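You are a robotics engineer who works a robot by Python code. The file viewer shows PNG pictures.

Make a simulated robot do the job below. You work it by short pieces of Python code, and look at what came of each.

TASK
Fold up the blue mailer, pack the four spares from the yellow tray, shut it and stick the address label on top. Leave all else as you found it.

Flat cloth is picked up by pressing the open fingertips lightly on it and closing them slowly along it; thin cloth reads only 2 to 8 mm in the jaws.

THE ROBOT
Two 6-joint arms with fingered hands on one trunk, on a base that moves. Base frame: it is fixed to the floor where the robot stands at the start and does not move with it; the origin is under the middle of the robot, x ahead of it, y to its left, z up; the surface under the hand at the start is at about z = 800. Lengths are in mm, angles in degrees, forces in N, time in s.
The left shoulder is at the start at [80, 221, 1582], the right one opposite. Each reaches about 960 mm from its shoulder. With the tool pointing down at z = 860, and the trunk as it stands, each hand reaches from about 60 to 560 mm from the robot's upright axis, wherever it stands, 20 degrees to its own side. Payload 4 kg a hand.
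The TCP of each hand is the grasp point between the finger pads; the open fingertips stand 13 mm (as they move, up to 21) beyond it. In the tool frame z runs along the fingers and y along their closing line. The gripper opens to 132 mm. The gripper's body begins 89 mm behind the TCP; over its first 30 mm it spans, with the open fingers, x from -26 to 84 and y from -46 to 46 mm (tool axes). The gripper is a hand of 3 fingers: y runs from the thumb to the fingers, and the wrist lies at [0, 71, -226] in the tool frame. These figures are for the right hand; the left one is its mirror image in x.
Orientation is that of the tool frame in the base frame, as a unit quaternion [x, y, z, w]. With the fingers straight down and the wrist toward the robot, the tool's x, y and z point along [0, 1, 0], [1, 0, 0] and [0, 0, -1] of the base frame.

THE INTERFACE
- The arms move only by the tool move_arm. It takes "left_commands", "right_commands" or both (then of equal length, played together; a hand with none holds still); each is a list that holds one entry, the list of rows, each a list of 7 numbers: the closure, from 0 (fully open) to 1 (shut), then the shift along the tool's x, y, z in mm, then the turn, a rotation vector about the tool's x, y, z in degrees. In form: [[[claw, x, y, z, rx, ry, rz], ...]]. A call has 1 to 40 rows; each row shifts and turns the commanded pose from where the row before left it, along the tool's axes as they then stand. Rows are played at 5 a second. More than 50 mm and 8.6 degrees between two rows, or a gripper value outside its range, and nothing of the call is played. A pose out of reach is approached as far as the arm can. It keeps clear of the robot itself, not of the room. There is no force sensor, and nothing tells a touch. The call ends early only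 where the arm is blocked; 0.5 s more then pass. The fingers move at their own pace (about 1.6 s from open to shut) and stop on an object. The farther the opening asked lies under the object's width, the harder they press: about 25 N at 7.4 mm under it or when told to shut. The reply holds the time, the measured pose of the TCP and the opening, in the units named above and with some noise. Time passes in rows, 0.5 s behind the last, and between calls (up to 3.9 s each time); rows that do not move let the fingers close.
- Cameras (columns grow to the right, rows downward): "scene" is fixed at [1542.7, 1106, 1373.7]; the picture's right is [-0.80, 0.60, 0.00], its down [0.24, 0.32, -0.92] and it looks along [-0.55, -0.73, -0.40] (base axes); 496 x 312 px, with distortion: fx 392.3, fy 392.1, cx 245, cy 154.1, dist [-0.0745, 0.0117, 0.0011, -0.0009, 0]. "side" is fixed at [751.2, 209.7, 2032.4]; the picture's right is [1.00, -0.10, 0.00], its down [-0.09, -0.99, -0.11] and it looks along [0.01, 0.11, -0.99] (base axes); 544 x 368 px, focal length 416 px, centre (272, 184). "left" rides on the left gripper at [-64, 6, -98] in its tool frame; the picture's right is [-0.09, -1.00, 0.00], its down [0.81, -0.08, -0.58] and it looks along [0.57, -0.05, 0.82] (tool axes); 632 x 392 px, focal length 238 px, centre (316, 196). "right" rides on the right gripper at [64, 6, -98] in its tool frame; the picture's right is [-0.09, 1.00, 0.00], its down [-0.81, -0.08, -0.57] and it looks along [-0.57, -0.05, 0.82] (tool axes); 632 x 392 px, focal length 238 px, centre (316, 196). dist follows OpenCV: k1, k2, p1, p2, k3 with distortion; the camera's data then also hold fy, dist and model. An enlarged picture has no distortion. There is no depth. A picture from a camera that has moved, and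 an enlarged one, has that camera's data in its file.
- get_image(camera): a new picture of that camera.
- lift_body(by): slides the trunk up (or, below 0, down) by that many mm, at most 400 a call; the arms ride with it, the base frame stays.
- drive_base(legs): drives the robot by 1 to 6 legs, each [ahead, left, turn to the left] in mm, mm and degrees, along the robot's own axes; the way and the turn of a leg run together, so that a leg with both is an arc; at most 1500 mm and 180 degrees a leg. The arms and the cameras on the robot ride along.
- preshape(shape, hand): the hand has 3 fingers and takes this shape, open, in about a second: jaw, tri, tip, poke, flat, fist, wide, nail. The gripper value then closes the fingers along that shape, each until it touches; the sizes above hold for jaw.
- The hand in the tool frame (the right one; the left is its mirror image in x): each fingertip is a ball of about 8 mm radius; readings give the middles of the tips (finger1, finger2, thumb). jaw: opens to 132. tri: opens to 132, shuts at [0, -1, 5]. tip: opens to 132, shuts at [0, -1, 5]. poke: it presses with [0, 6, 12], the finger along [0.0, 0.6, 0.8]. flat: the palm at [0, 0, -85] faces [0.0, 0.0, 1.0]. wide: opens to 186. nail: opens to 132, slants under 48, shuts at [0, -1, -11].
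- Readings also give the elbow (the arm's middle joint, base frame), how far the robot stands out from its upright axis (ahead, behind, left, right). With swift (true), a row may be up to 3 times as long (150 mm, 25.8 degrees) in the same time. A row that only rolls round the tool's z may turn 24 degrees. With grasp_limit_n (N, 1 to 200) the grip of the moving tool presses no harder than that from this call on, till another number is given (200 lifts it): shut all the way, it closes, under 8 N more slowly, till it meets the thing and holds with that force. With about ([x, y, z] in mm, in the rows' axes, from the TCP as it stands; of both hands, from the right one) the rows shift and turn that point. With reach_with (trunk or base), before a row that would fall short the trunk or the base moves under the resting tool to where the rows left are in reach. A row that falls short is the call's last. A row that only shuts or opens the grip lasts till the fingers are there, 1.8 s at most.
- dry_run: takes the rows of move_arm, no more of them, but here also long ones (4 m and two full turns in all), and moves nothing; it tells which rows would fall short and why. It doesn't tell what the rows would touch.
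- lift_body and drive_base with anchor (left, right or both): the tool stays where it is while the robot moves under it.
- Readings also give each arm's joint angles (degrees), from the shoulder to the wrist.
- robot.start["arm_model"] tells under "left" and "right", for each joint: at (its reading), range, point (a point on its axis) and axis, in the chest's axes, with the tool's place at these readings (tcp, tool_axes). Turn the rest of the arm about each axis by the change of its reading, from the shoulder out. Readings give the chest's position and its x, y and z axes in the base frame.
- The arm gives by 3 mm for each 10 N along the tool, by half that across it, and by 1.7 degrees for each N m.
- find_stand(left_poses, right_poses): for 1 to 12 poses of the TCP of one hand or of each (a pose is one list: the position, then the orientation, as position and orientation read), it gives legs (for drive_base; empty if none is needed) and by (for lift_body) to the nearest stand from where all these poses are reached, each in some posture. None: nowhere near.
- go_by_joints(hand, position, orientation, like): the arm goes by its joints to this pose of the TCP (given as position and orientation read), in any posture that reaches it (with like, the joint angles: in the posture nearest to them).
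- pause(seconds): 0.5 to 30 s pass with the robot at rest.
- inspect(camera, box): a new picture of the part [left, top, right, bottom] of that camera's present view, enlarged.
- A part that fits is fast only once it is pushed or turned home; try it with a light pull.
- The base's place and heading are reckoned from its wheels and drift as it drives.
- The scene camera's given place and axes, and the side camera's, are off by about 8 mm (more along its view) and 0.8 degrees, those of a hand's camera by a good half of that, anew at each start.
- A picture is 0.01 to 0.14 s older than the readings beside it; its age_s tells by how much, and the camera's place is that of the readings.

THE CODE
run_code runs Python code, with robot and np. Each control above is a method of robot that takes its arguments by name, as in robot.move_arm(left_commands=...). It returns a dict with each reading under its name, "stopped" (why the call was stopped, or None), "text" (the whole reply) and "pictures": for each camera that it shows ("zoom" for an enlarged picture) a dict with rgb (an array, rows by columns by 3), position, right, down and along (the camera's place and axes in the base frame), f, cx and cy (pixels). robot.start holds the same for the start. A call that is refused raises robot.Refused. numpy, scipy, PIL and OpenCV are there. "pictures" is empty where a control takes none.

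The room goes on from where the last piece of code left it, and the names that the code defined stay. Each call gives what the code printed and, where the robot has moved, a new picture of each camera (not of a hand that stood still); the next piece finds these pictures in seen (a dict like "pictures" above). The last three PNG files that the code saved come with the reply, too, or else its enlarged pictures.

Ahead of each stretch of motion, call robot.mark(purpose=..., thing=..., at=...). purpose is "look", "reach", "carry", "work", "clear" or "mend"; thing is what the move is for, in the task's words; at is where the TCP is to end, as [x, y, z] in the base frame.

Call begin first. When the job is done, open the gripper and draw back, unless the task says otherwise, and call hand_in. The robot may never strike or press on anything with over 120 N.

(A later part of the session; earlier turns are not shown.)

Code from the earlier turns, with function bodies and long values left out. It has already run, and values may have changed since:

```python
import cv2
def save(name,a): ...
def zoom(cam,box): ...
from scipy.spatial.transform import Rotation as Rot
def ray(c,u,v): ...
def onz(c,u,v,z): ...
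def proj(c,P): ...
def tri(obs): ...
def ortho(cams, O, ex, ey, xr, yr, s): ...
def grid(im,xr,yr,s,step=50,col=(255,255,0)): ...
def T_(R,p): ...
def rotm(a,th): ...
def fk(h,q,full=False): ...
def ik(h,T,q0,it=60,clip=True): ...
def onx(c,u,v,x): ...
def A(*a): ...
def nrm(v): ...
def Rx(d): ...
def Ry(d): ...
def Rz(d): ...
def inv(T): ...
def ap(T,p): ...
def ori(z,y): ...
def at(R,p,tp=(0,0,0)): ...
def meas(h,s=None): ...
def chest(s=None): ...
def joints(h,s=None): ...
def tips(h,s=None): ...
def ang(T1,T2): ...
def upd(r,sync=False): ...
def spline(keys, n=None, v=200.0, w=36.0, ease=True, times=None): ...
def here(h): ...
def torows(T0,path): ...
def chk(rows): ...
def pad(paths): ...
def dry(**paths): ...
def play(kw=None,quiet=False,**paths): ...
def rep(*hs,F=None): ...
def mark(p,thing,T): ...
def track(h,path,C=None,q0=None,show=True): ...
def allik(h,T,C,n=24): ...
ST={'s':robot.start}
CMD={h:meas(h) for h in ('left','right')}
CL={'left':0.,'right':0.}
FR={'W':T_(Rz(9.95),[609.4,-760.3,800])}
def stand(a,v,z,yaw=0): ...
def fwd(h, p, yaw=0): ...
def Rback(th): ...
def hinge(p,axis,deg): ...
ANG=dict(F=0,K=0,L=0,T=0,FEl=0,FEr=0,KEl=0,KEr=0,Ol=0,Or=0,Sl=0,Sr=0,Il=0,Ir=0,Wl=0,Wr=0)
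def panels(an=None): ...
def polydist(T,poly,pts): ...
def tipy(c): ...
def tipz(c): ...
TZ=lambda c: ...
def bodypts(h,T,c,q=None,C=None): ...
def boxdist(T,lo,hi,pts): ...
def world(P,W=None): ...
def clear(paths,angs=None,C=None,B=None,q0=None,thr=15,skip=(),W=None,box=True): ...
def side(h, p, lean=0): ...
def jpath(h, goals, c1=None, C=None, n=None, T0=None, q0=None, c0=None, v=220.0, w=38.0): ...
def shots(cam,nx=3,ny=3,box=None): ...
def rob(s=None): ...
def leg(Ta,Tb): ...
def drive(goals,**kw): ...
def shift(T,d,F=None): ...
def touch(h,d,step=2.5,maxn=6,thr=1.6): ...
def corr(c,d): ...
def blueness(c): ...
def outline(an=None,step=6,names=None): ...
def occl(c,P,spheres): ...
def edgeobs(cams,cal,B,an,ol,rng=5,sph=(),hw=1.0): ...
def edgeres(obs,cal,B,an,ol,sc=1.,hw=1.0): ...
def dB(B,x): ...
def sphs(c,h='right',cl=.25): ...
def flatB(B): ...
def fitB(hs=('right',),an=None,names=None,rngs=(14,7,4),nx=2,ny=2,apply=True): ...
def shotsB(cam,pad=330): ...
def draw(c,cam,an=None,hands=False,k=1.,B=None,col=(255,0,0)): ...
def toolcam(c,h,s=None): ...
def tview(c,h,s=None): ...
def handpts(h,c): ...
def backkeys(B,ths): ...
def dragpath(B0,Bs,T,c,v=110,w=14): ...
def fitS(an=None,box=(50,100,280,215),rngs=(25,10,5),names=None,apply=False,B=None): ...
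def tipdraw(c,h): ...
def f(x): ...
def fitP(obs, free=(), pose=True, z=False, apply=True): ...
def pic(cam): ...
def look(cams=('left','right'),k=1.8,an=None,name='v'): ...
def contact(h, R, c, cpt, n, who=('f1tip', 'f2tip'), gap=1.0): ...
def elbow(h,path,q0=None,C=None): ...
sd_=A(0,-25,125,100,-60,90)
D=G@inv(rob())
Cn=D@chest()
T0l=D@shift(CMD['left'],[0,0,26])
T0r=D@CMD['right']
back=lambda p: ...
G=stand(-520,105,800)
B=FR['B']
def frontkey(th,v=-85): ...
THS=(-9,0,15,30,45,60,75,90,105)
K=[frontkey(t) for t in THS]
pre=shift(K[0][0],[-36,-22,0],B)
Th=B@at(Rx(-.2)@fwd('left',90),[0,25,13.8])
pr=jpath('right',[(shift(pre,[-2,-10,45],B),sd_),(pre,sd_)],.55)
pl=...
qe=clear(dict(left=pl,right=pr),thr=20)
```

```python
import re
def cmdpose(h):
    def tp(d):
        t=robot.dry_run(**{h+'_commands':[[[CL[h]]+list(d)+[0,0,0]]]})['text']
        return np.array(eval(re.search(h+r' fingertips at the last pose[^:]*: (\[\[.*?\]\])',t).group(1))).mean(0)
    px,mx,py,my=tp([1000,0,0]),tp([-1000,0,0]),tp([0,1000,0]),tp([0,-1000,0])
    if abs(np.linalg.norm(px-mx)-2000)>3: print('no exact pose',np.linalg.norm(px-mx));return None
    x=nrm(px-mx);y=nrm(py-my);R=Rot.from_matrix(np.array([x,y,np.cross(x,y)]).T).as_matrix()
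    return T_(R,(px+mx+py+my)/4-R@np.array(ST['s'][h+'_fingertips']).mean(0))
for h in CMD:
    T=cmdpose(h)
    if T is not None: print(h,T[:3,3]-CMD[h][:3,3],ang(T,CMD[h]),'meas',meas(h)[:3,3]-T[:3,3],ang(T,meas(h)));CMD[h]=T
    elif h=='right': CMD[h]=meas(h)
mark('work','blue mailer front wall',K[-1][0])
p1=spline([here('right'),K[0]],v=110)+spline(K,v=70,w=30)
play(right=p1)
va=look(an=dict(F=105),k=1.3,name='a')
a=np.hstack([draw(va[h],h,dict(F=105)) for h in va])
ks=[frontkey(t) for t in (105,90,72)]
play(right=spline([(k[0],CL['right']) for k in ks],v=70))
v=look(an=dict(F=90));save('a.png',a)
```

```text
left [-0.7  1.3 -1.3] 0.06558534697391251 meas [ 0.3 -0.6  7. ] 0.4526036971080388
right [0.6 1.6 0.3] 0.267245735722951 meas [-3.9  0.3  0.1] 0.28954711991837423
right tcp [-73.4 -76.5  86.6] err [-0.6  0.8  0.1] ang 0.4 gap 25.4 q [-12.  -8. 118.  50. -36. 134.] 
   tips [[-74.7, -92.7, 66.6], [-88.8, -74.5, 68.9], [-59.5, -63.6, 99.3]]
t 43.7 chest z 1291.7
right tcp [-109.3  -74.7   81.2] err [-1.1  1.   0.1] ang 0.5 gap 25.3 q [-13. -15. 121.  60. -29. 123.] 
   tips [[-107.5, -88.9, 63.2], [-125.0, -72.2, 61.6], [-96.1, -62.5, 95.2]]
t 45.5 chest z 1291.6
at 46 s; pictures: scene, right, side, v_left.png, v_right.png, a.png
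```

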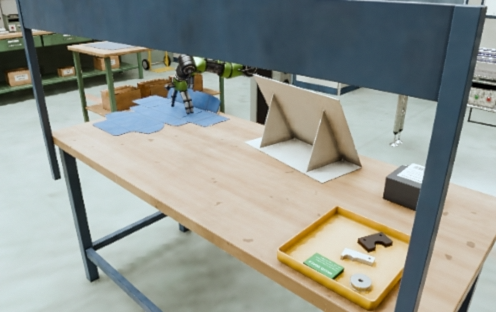

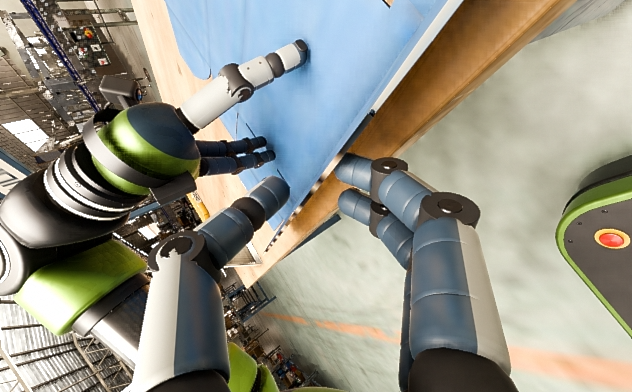

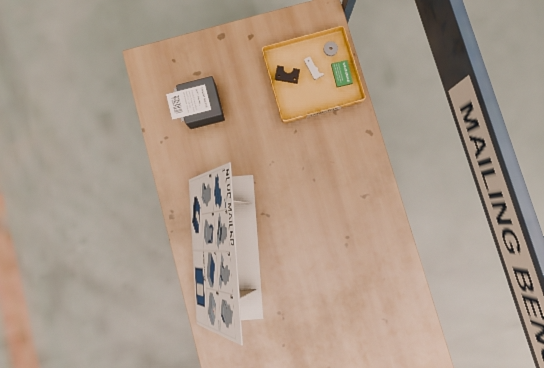

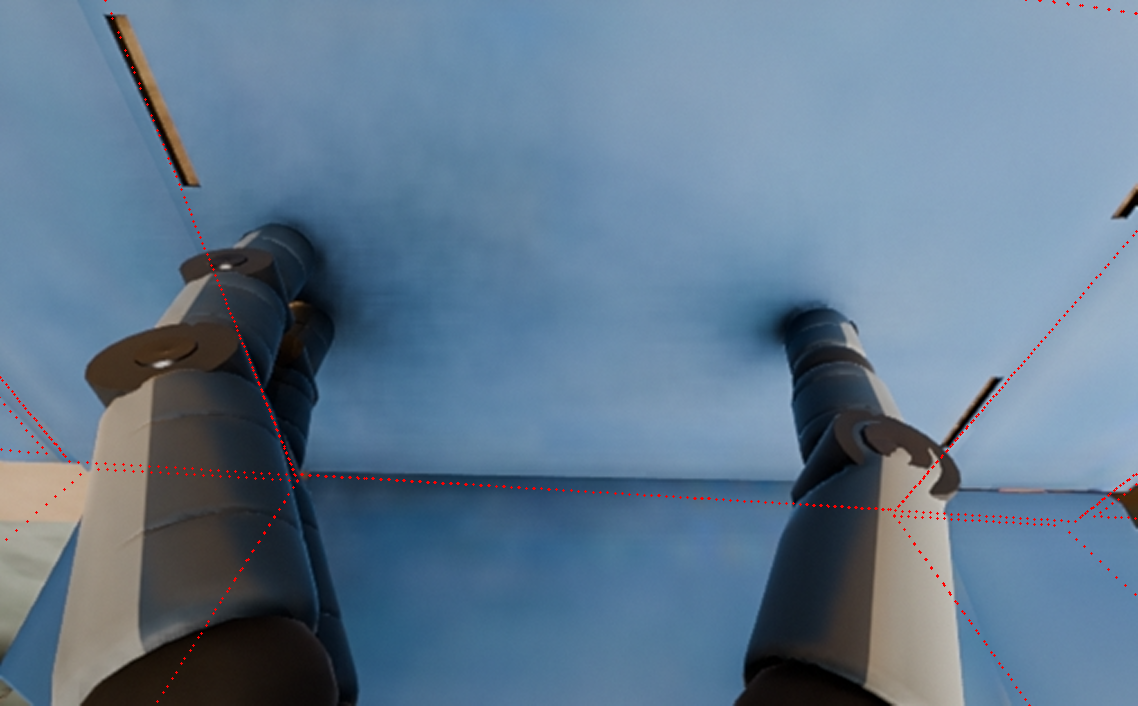

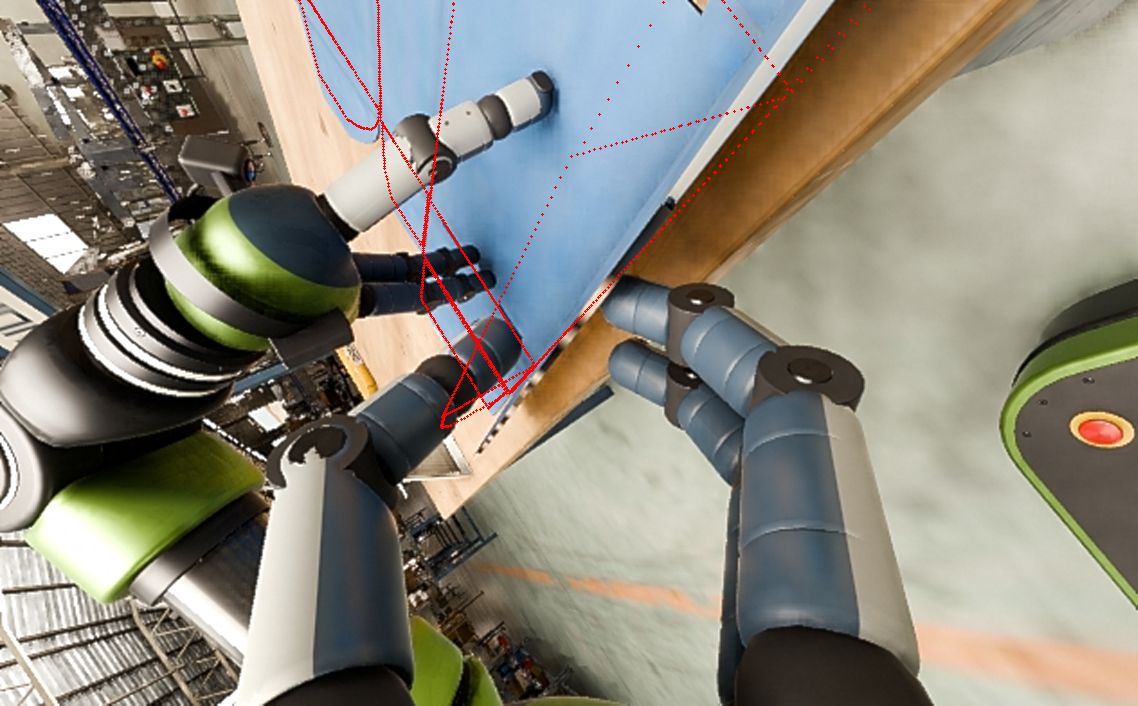

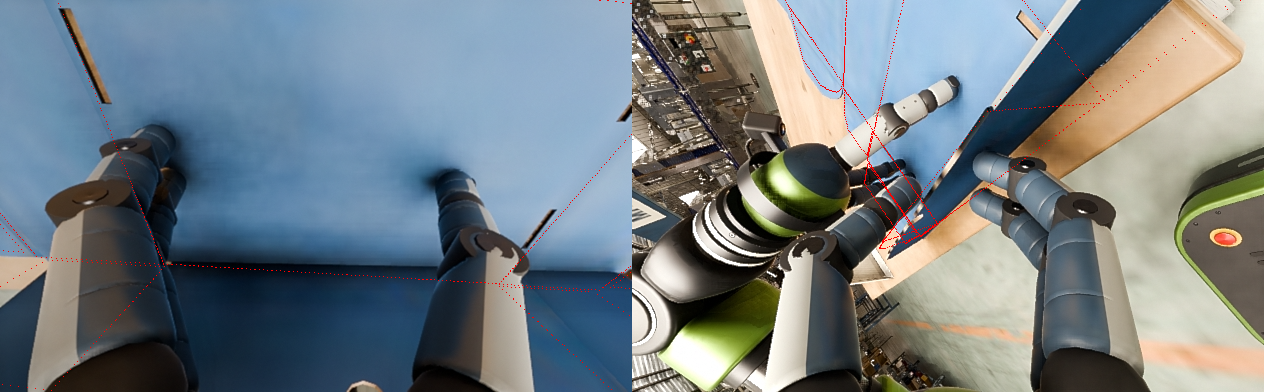

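```python
k=1.8
obs=[(v['left'],'left',A(*uv)/k,'B',p) for uv,p in [((116,15),(59.5,118.4,1)),((191,186),(26,118.4,1)),((1121,218),(26,-118.4,1)),((994,377),(-26,-118.4,1))]]
obs+=[(v['right'],'right',A(671,203)/k,'F',(-163.5,-122.5)),(v['right'],'right',A(697,8)/k,'B',(-26,-118.4,1))][:1]
fitP(obs,free=['F']);B=FR['B']
print('at push:');fitP([(va['right'],'right',A(991-632,109),'F',(-163.5,-122.5))],free=['F'],pose=False,apply=False)
rep()
z=zoom('right',[280,100,420,230]);save('o.png',draw(z,'right',k=1.5))
z=zoom('scene',[150,70,240,130]);save('o2.png',draw(z,'scene',k=2))
```

```text
fitP d [ 9.2  1.3  3.5 -0. ] {'F': 63.8} res [0.4 0.1 0.7 0.7 0.2]
box in W [119.4 147.3   0.8] yaw -0.1
at push:
fitP d [0. 0. 0. 0.] {'F': 91.9} res [0.1]
box in W [119.4 147.3   0.8] yaw -0.1
left tcp [-5.1 24.6 13.2] err [ 3.  -1.   5.7] ang 0.5 gap 131.6 q [ -8.  31.  75.  40. -98. 103.] 
   tips [[11.1, 97.7, 8.6], [-12.5, 98.7, 7.9], [-9.9, -50.3, 9.0]]
right tcp [-123.   -68.6   81.2] err [-1.   1.1  0.1] ang 0.5 gap 25.3 q [-13. -15. 121.  60. -29. 123.] 
   tips [[-122.0, -82.8, 63.2], [-138.4, -65.1, 61.6], [-109.0, -57.2, 95.2]]
t 45.5 chest z 1291.6
at 46 s; pictures: o.png, o2.png
```

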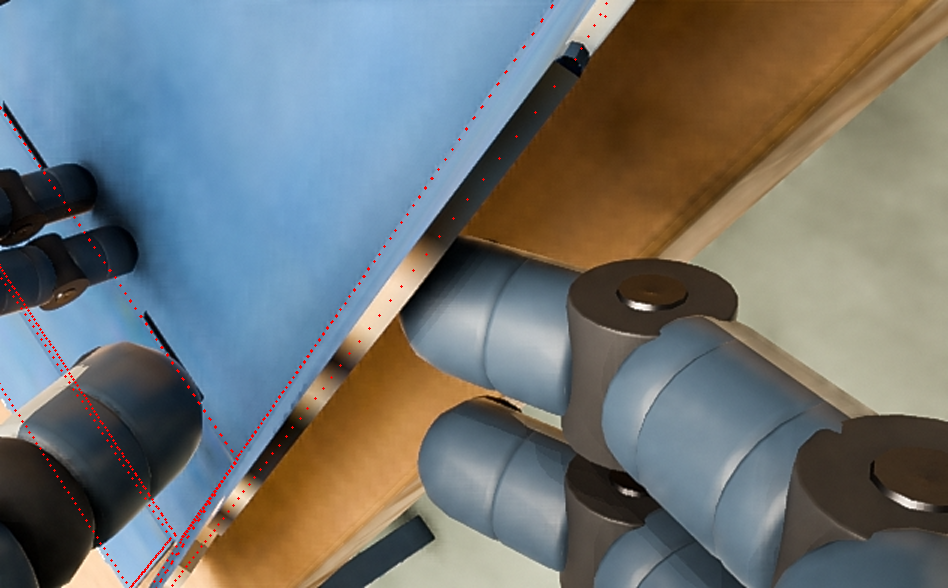

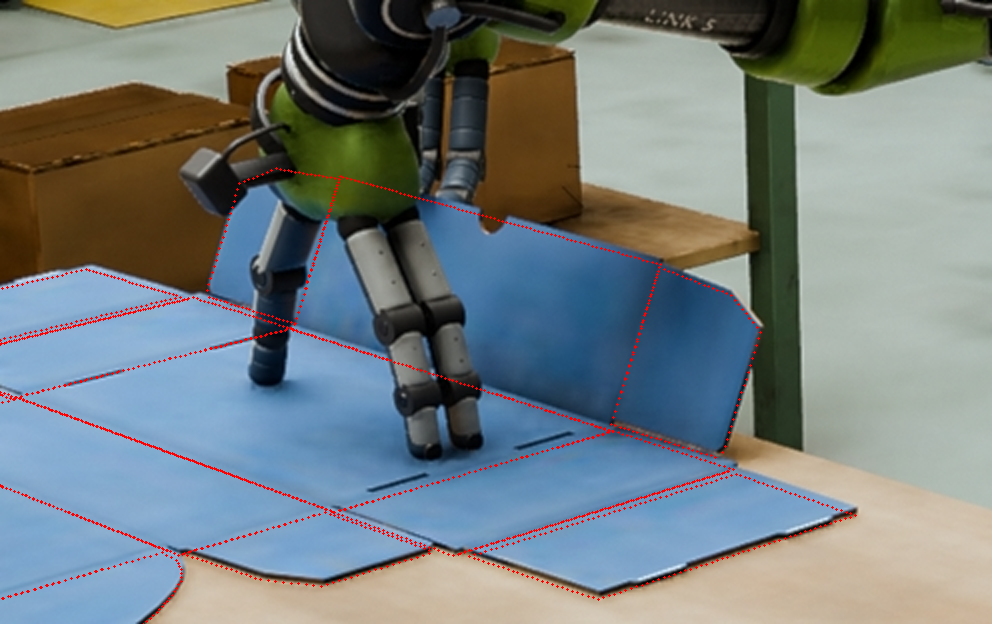

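```python
def frontkey2(th,v=5,c=.9,r=62):
    p=np.interp(th,[50,130],[36,40]);R=Rz(-58)@side('right',p)
    t=np.radians(th);return (B@contact('right',R,c,(-82-r*np.cos(t),v,r*np.sin(t)),(np.sin(t),0,np.cos(t))),c)
THS=(42,60,75,90,105,120,130)
K=[frontkey2(t) for t in THS]
for h in CMD: CMD[h]=cmdpose(h)
rep()
p1=spline([here('right'),(shift(CMD['right'],[-20,15,-12],B),.85),K[0]],v=110)
qe=clear(dict(right=p1,left=[here('left')]),dict(F=45),thr=20)
clear(dict(left=[here('left')],right=K),[dict(F=t) for t in THS],q0=qe,thr=20)
mark('work','blue mailer front wall',K[0][0])
Tl=B@hinge((inv(B)@CMD['left'])[:3,3],(1,0,0),0.8)@inv(B)@CMD['left']
play(right=p1,left=spline([here('left'),(shift(Tl,[0,0,-1.5]),0)],n=3))
v=look()
z=zoom('scene',[150,70,240,130]);save('o2.png',draw(z,'scene',k=2))
```

```text
left tcp [-5.1 24.6 13.2] err [ 2.6 -1.5  5.2] ang 0.5 gap 131.6 q [ -8.  31.  75.  40. -98. 103.] 
   tips [[11.1, 97.7, 8.6], [-12.5, 98.7, 7.9], [-9.9, -50.3, 9.0]]
right tcp [-123.   -68.6   81.2] err [-0.6  1.4  0.4] ang 0.5 gap 25.3 q [-13. -15. 121.  60. -29. 123.] 
   tips [[-122.0, -82.8, 63.2], [-138.4, -65.1, 61.6], [-109.0, -57.2, 95.2]]
t 45.5 chest z 1291.6
right n 7 max err 72.8 qmin [-33. -18. 112. -11. -28. 121.] qmax [-14. -14. 121.  61.  -4. 172.] end [-33. -14. 112. -11.  -4. 172.] maxstep 31
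left n 7 max err 0.0 qmin [ -7.  31.  73.  41. -98. 102.] qmax [ -7.  31.  73.  41. -98. 102.] end [ -7.  31.  73.  41. -98. 102.] maxstep 0
  near: l fing-B 0@0; l tip-B -6@0; l fing-Ol 18@0; l tip-Ol 15@0; l fing-table 2@0; l tip-table -4@0; r fing-F -8@0; r tip-F -7@1; r fing-FEr 15@0
left n 7 max err 0.0 qmin [ -7.  31.  73.  41. -98. 102.] qmax [ -7.  31.  73.  41. -98. 102.] end [ -7.  31.  73.  41. -98. 102.] maxstep 0
right n 7 max err 72.8 qmin [-33. -14. 105. -11. -15. 157.] qmax [-26.  -1. 113.  23.  -4. 172.] end [-26.  -1. 105.  23. -15. 157.] maxstep 12
  near: l fing-B 0@0; l tip-B -6@0; l fing-F 2@6; l fing-Ol 18@0; l tip-Ol 15@0; l body-other -3@6; l fing-other 13@6; l wrist-other 10@6; l fing-table 2@0; l tip-table -4@0; r fing-F -2@2; r tip-F -6@3
right tcp [-131.6    5.3   45.9] err [ 1.4 -2.3  0. ] ang 0.9 gap 12.8 q [-32. -14. 112.  16.  -3. 164.] 
   tips [[-128.3, -7.4, 30.0], [-141.5, 12.7, 31.4], [-121.2, 12.8, 54.6]]
left tcp [-5.3 24.9 13.4] err [ 2.4 -1.1  6.9] ang 0.7 gap 131.5 q [ -8.  31.  75.  40. -98. 103.] 
   tips [[10.7, 98.2, 9.0], [-13.7, 100.1, 7.2], [-8.5, -50.2, 8.5]]
t 47.6 chest z 1291.7
at 48 s; pictures: scene, right, side, v_left.png, v_right.png, o2.png
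```

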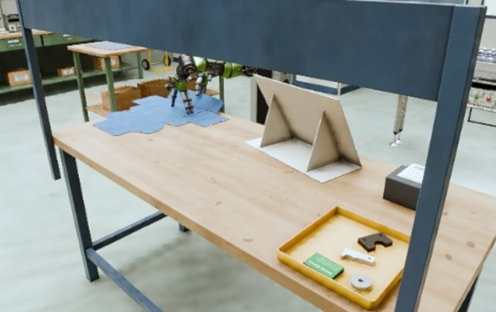

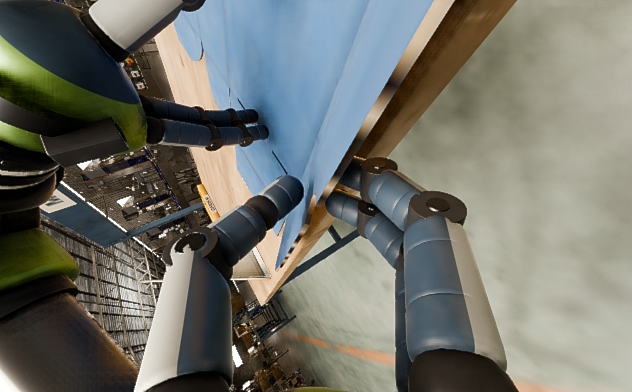

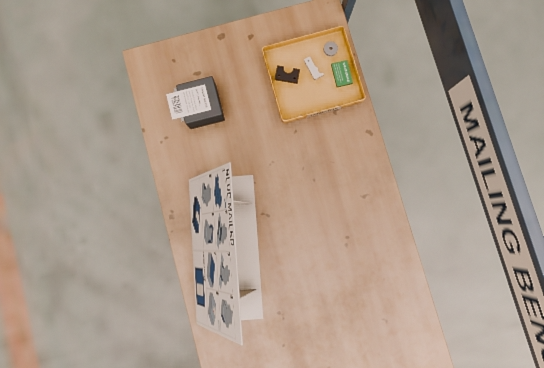

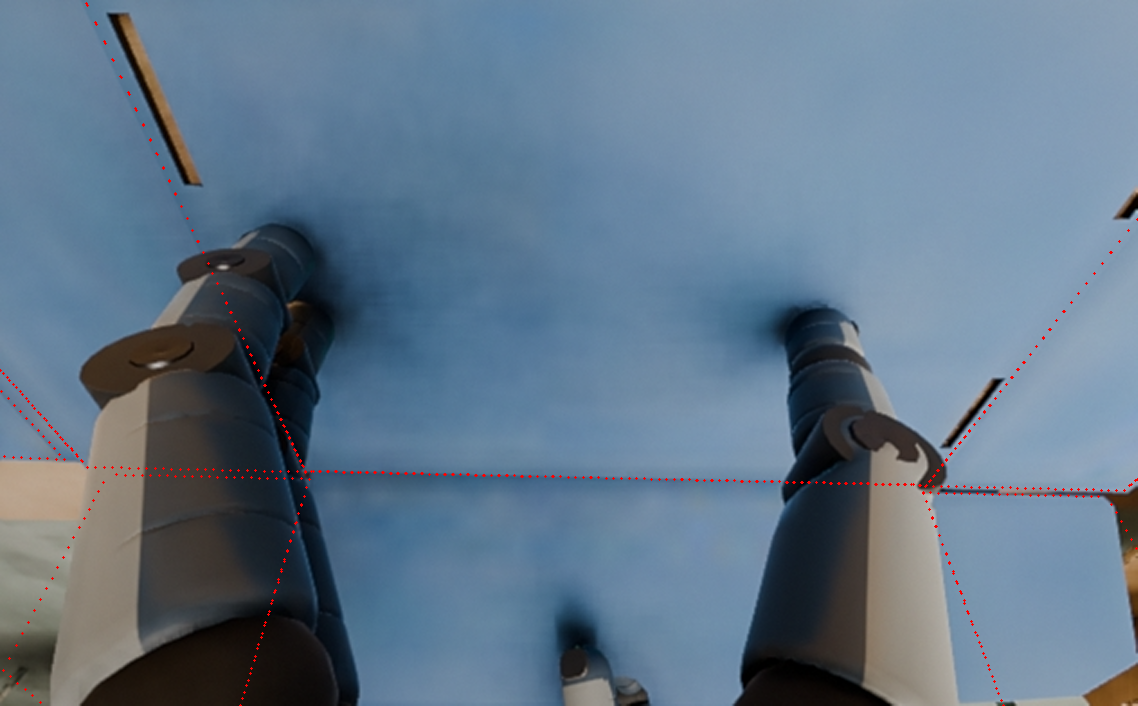

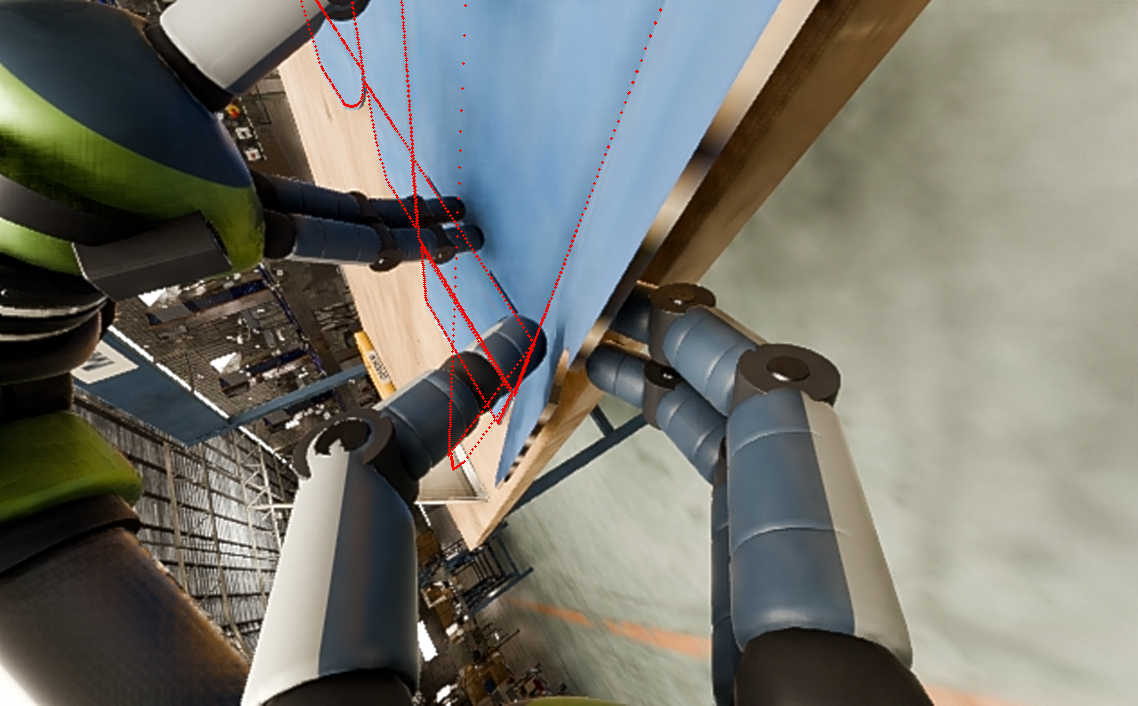

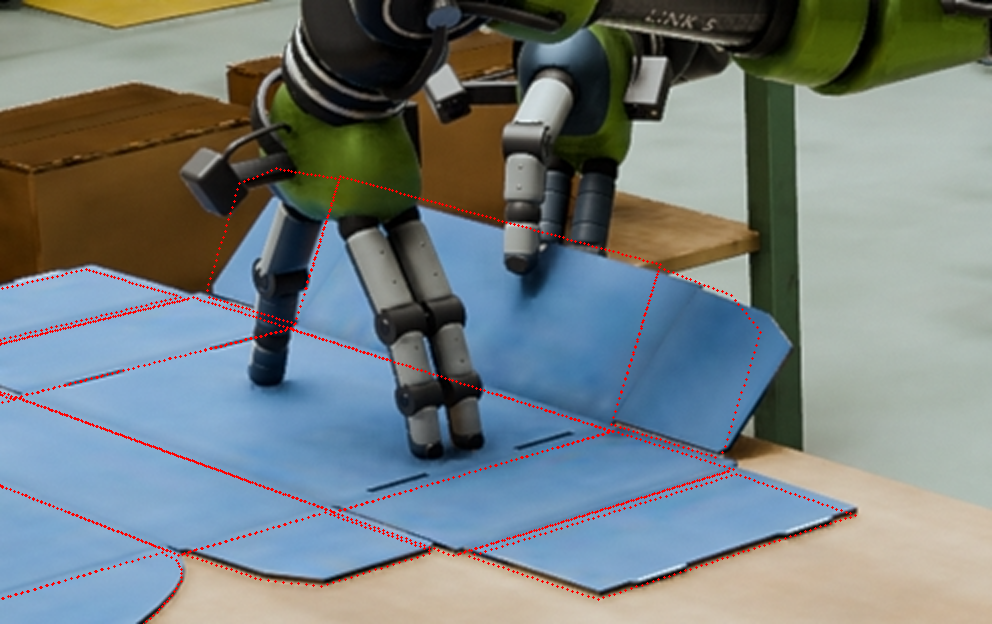

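```python
fitP([(z,'scene',A(792,346)/2,'FEl',(-146,198.5)),(z,'scene',A(772,310)/2,'FEl',(-158.5,173))],free=['F'],pose=False)
fitP([(v['right'],'right',A(503,484)/1.8,'FEl',(-146,198.5))],free=['F'],pose=False,apply=False)
zz=zoom('right',[270,130,390,240]);save('o.png',draw(zz,'right',k=1.8))
z2=zoom('left',[270,310,380,392]);save('o2.png',z2['rgb'])
t=np.radians(ANG['F']);print((ap(inv(B),tips('right'))-[-82,0,0])@A(np.sin(t),0,np.cos(t)))
```

```text
fitP d [0. 0. 0. 0.] {'F': 44.8} res [2.5 4.9]
box in W [119.4 147.3   0.8] yaw -0.1
fitP d [0. 0. 0. 0.] {'F': 37.9} res [4.8]
box in W [119.4 147.3   0.8] yaw -0.1
[-11.3 -19.6  11.2]
at 48 s; pictures: o.png, o2.png
```

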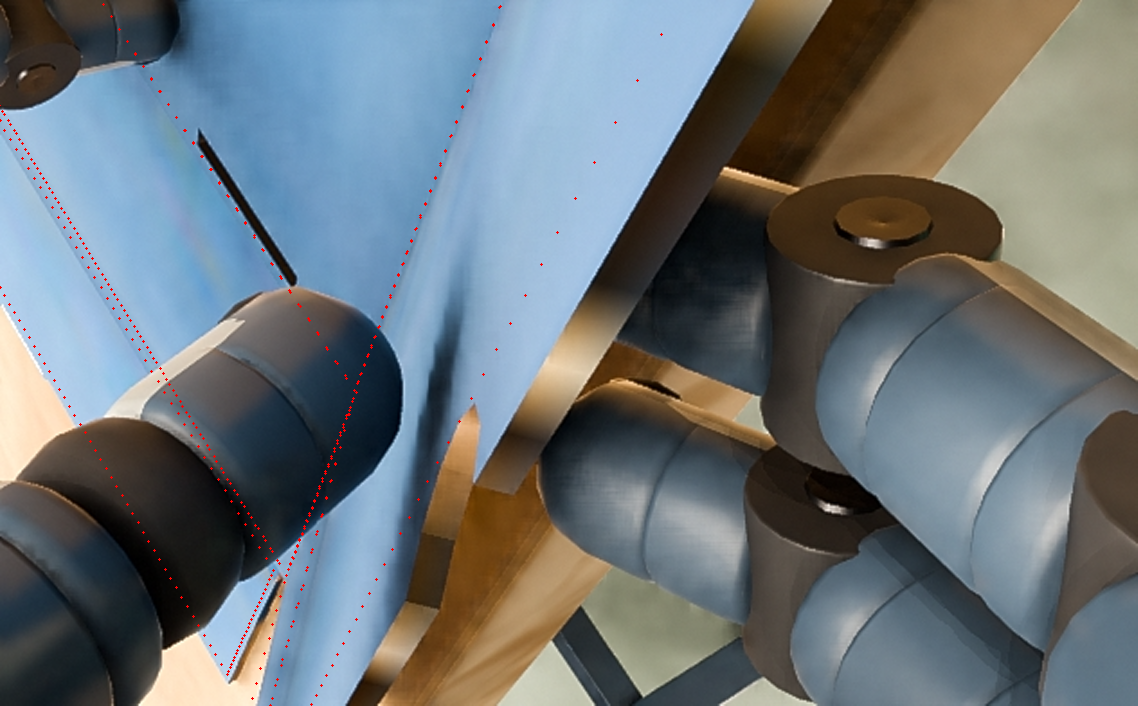

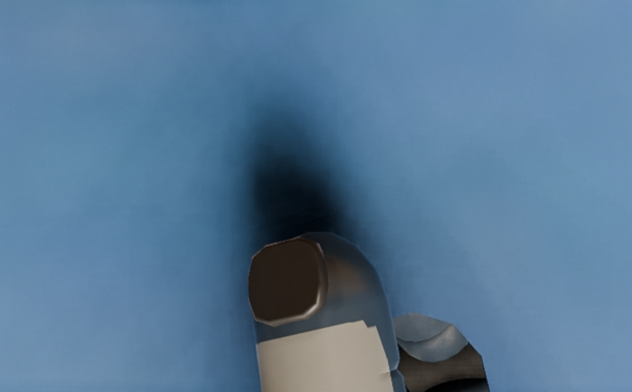

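```python
ANG['F']=42
def frontkey3(th,v=-15,r=66):
    p=np.interp(th,[0,90,165],[30,38,52]);c=np.interp(th,[20,100],[.55,.75]);R=Rz(-30)@side('right',p)
    t=np.radians(th);return (B@contact('right',R,c,(-82-r*np.cos(t),v,r*np.sin(t)),(np.sin(t),0,np.cos(t)),who=('f1tip',)),c)
THS=(8,25,45,60,75,90,105,120,135,150,160)
K=[frontkey3(t) for t in THS]
CMD['right']=cmdpose('right')
p1=spline([here('right'),(shift(CMD['right'],[-8,-8,3],B),.62),K[0]],v=90,w=25)
Th=B@at(Rx(.6)@fwd('left',92),[42,15,13.5])
pl=spline([here('left'),(shift(CMD['left'],[3,0,17],B),0),(shift(Th,[-3,0,9],B),0),(shift(Th,[0,0,-8]),0)],v=70)
qe=clear(dict(right=p1,left=pl),dict(F=30),thr=20)
clear(dict(left=[pl[-1]],right=K),[dict(F=t) for t in THS],q0=qe,thr=20);
print(track('right',p1)[0].round(0))
```

```text
right n 10 max err 0.0 qmin [-32. -16. 103.  16. -46.  84.] qmax [-14. -11. 113. 101.  -3. 164.] end [-14. -11. 103. 101. -46.  84.] maxstep 52
left n 10 max err 0.0 qmin [ -8.  31.  54.  39. -99. 101.] qmax [ -8.  41.  74.  40. -91. 104.] end [ -8.  41.  54.  39. -91. 101.] maxstep 6
  near: l fing-B -3@7; l tip-B -9@7; l fing-K 19@7; l tip-K 19@7; l tip-Ol 16@0; l fing-table -1@7; l tip-table -7@7; r fing-F -7@0; r tip-F -8@0
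left n 11 max err 0.0 qmin [ -8.  41.  54.  39. -91. 101.] qmax [ -8.  41.  54.  39. -91. 101.] end [ -8.  41.  54.  39. -91. 101.] maxstep 0
right n 11 max err 0.0 qmin [-14. -11.  93.  63. -53.  84.] qmax [-13.  12. 109. 101. -46. 118.] end [-13.  12.  93.  63. -53. 118.] maxstep 8
  near: l fing-B -3@0; l tip-B -9@0; l fing-K 19@0; l tip-K 19@0; l fing-table -1@0; l tip-table -7@0; r fing-F -3@0; r tip-F -0@10
right n 10 max err 0.0 qmin [-32. -16. 103.  16. -46.  84.] qmax [-14. -11. 113. 101.  -3. 164.] end [-14. -11. 103. 101. -46.  84.] maxstep 52
[[-32. -14. 111.  16.  -3. 164.]
 [-32. -15. 112.  20.  -4. 160.]
 [-32. -16. 113.  21.  -4. 159.]
 [-29. -16. 113.  74.  -8. 107.]
 [-26. -16. 112.  89. -15.  93.]
 [-23. -15. 110.  94. -23.  89.]
 [-20. -14. 109.  97. -31.  86.]
 [-17. -13. 106.  99. -38.  85.]
 [-15. -12. 104. 100. -44.  84.]
 [-14. -11. 103. 101. -46.  84.]]
at 48 s; pictures: scene, side
```

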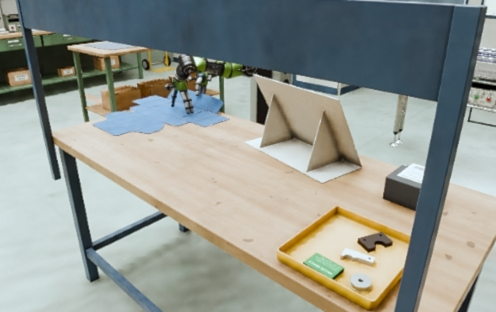

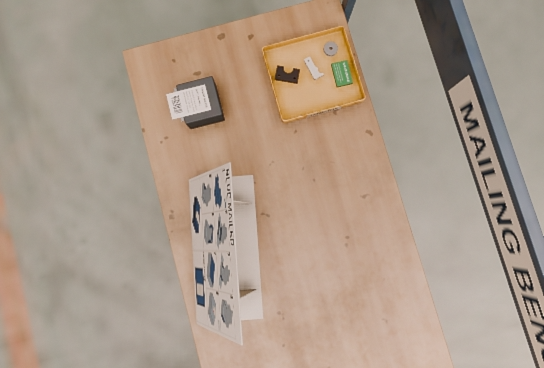

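```python
p0=[(CMD['right'],.75),(CMD['right'],.6)]
p1=p0+jpath('right',[(K[0][0],A(-14,-11,103,101,-46,84))],.55,c0=.6)
clear(dict(right=p1),dict(F=10),thr=20)
mark('work','blue mailer front wall',K[0][0])
play(right=p1,left=[here('left')]*(len(p1)-3)+pl)
v=look()
z=zoom('scene',[150,70,240,130]);save('o2.png',draw(z,'scene',k=2))
```

```text
right n 12 max err 0.0 qmin [-32. -14. 103.  14. -46.  84.] qmax [-14. -11. 111. 101.  -3. 166.] end [-14. -11. 103. 101. -46.  84.] maxstep 10
  near: r cam-F 20@7; r fing-F -9@6; r tip-F -8@5; r fing-table 3@6; r tip-table -1@6
right tcp [-150.8    5.3   36.9] err [0.6 0.9 2.2] ang 0.1 gap 58.3 q [-14. -11. 104. 101. -47.  84.] 
   tips [[-148.4, -13.3, 1.7], [-168.4, -0.8, 2.4], [-138.9, 24.7, 67.1]]
left tcp [42.  13.1 12.8] err [-0.  -1.9  7.3] ang 0.4 gap 131.6 q [ -8.  41.  56.  40. -92. 102.] 
   tips [[53.7, 87.1, 8.1], [30.0, 86.8, 8.3], [41.8, -62.5, 8.7]]
t 52.5 chest z 1291.9
at 52 s; pictures: scene, right, left, side, v_left.png, v_right.png, o2.png
```

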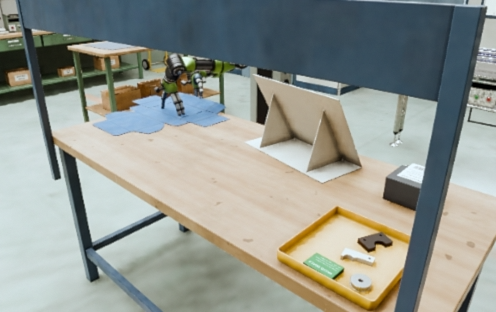

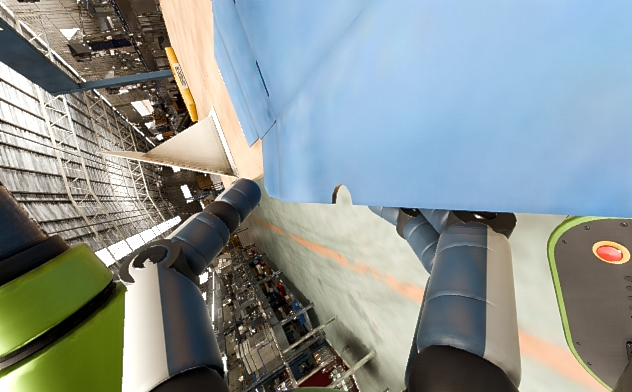

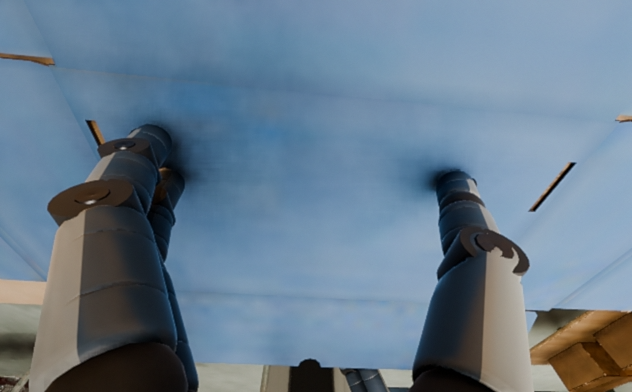

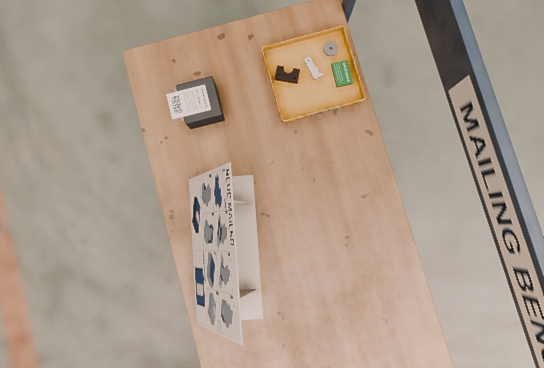

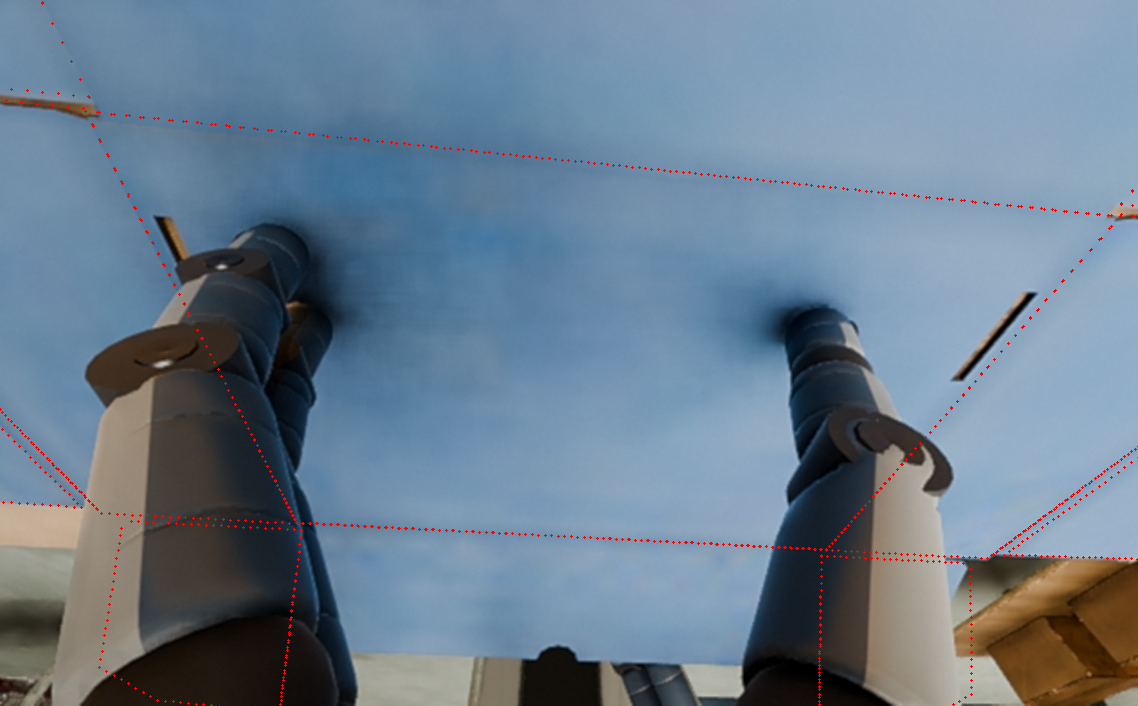

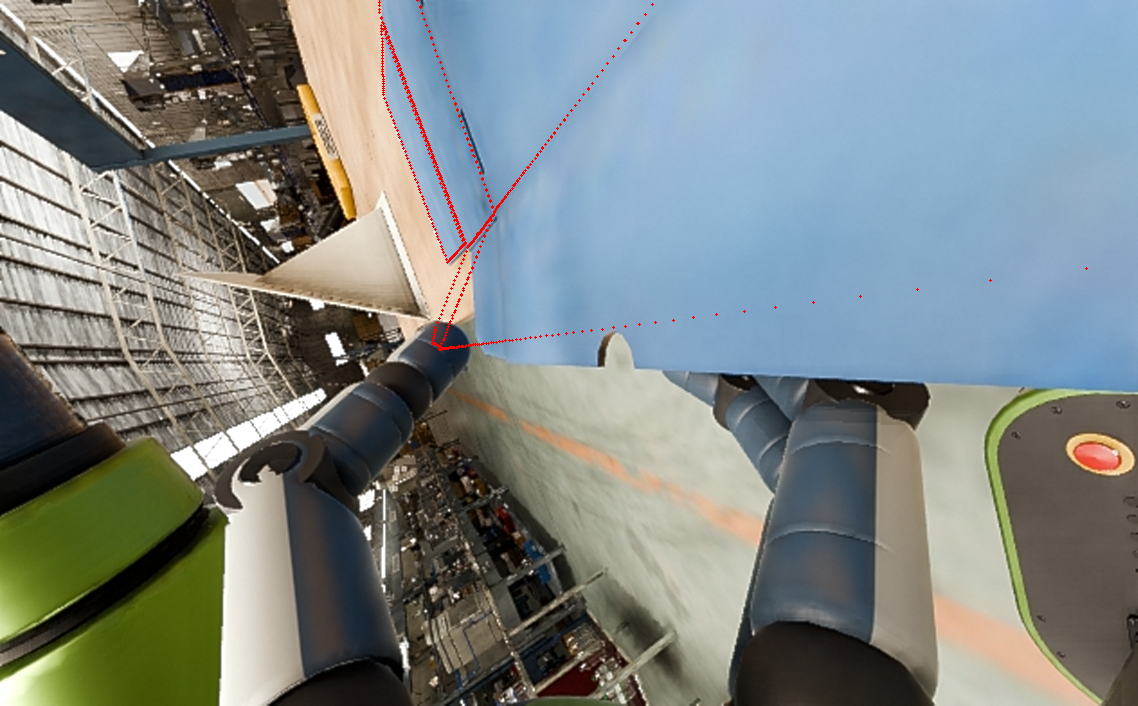

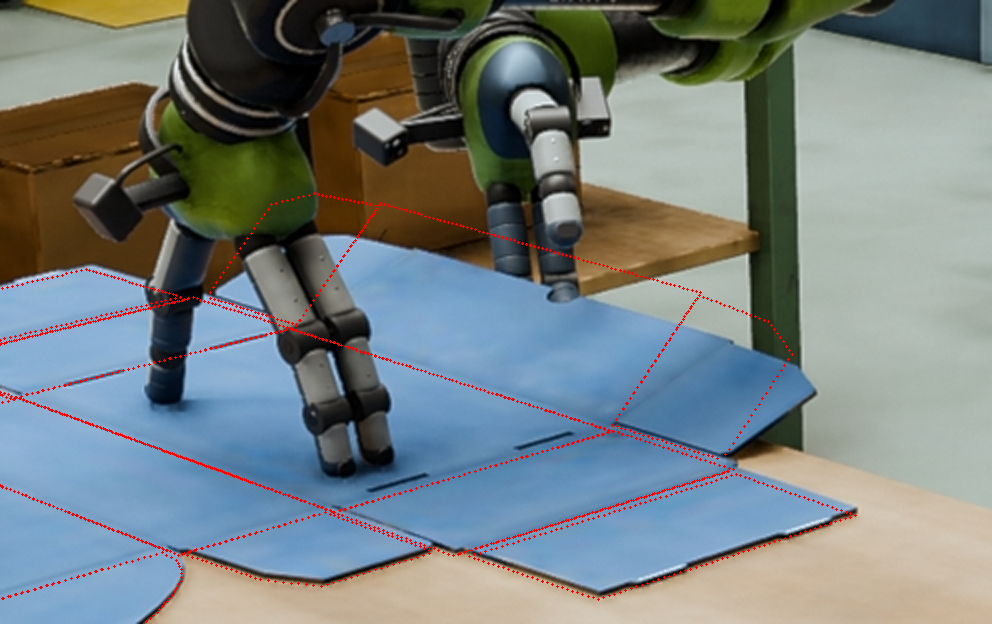

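```python
fitP([(z,'scene',A(817,392)/2,'FEl',(-146,198.5)),(z,'scene',A(733,341)/2,'F',(-163.5,122.5)),(v['right'],'right',A(635,368)/1.8,'F',(-163.5,-10.5,1)),(v['left'],'left',A(580,660)/1.8,'F',(-163.5,-10.5,1)),(v['left'],'left',A(538,659)/1.8,'F',(-163.5,10.5,1))],free=['F'],pose=False)
clear(dict(right=[(meas('right'),.55)]),thr=20)
zz=zoom('right',[350,150,550,260]);save('o.png',cv2.resize(zz['rgb'],None,fx=1.6,fy=1.6))
z2=zoom('left',[280,330,400,392]);save('o2.png',z2['rgb'])
```

```text
fitP d [0. 0. 0. 0.] {'F': 17.7} res [2.5 2.9 2.2 1.9 0.8]
box in W [119.4 147.3   0.8] yaw -0.1
right n 1 max err 0.0 qmin [-14. -11. 103. 101. -46.  84.] qmax [-14. -11. 103. 101. -46.  84.] end [-14. -11. 103. 101. -46.  84.] maxstep 0
  near: r fing-F 6@0; r tip-F 9@0
at 52 s; pictures: o.png, o2.png
```

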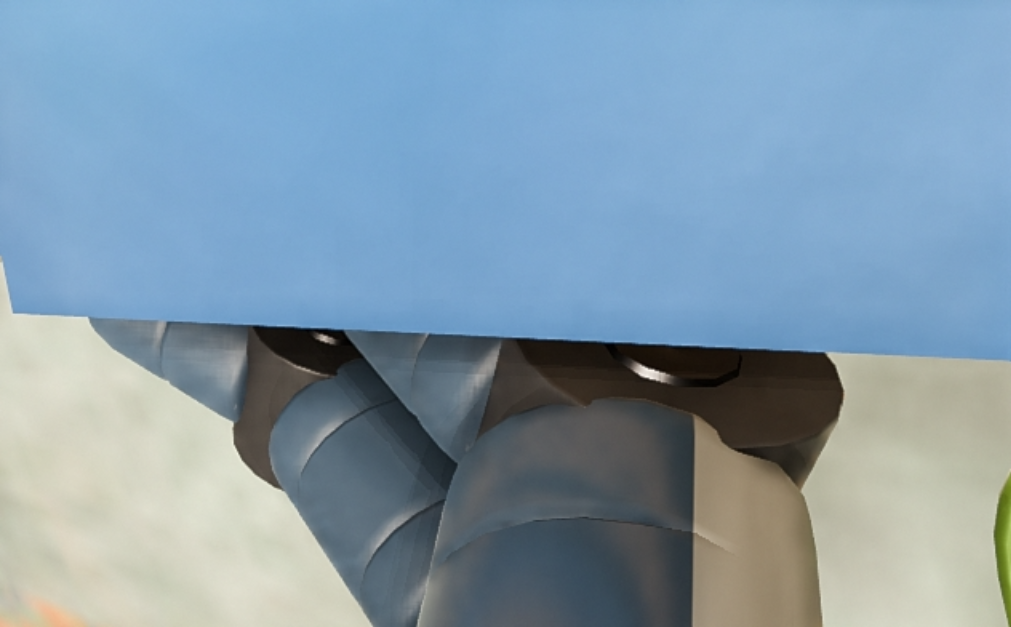

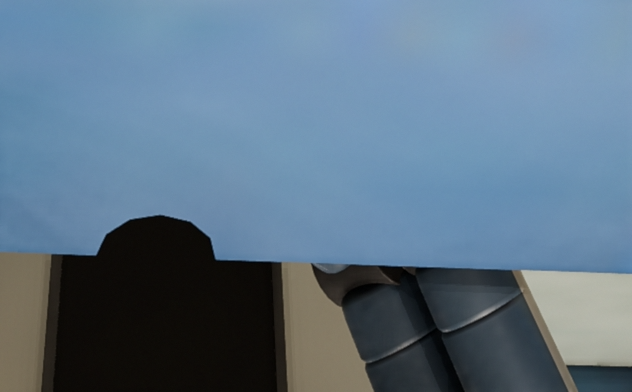

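```python
for h in CMD: CMD[h]=cmdpose(h)
THS=(17,30,45,60,75,90,105,120,135,150,166)
K=[frontkey3(t) for t in THS]
clear(dict(left=[here('left')],right=K),[dict(F=t) for t in THS],thr=20)
mark('work','blue mailer front wall',K[-1][0])
play(right=spline([here('right')]+K,v=75,w=30))
va=look(an=dict(F=166),name='a')
z=zoom('scene',[150,70,240,130]);save('o2.png',draw(z,'scene',dict(F=166),k=2))
```

```text
left n 11 max err 0.0 qmin [ -8.  42.  53.  39. -90. 101.] qmax [ -8.  42.  53.  39. -90. 101.] end [ -8.  42.  53.  39. -90. 101.] maxstep 0
right n 11 max err 0.0 qmin [-14. -11.  91.  63. -53.  88.] qmax [-13.  13. 109.  98. -46. 118.] end [-14.  13.  91.  63. -53. 118.] maxstep 6
  near: l fing-B -3@0; l tip-B -9@0; l fing-K 19@0; l tip-K 19@0; l fing-table -2@0; l tip-table -8@0; r fing-B 17@10; r tip-B 16@10; r fing-F -0@0; r tip-F -0@8; r fing-table 18@10; r tip-table 17@10
right tcp [-25.8   5.6  55. ] err [-3.4  0.3 11.4] ang 0.5 gap 32.5 q [-14.  12.  94.  62. -53. 120.] 
   tips [[-20.5, -8.4, 48.8], [-44.6, -2.1, 35.1], [-14.5, 24.7, 67.3]]
t 56.0 chest z 1291.2
at 56 s; pictures: scene, right, side, a_left.png, a_right.png, o2.png
```

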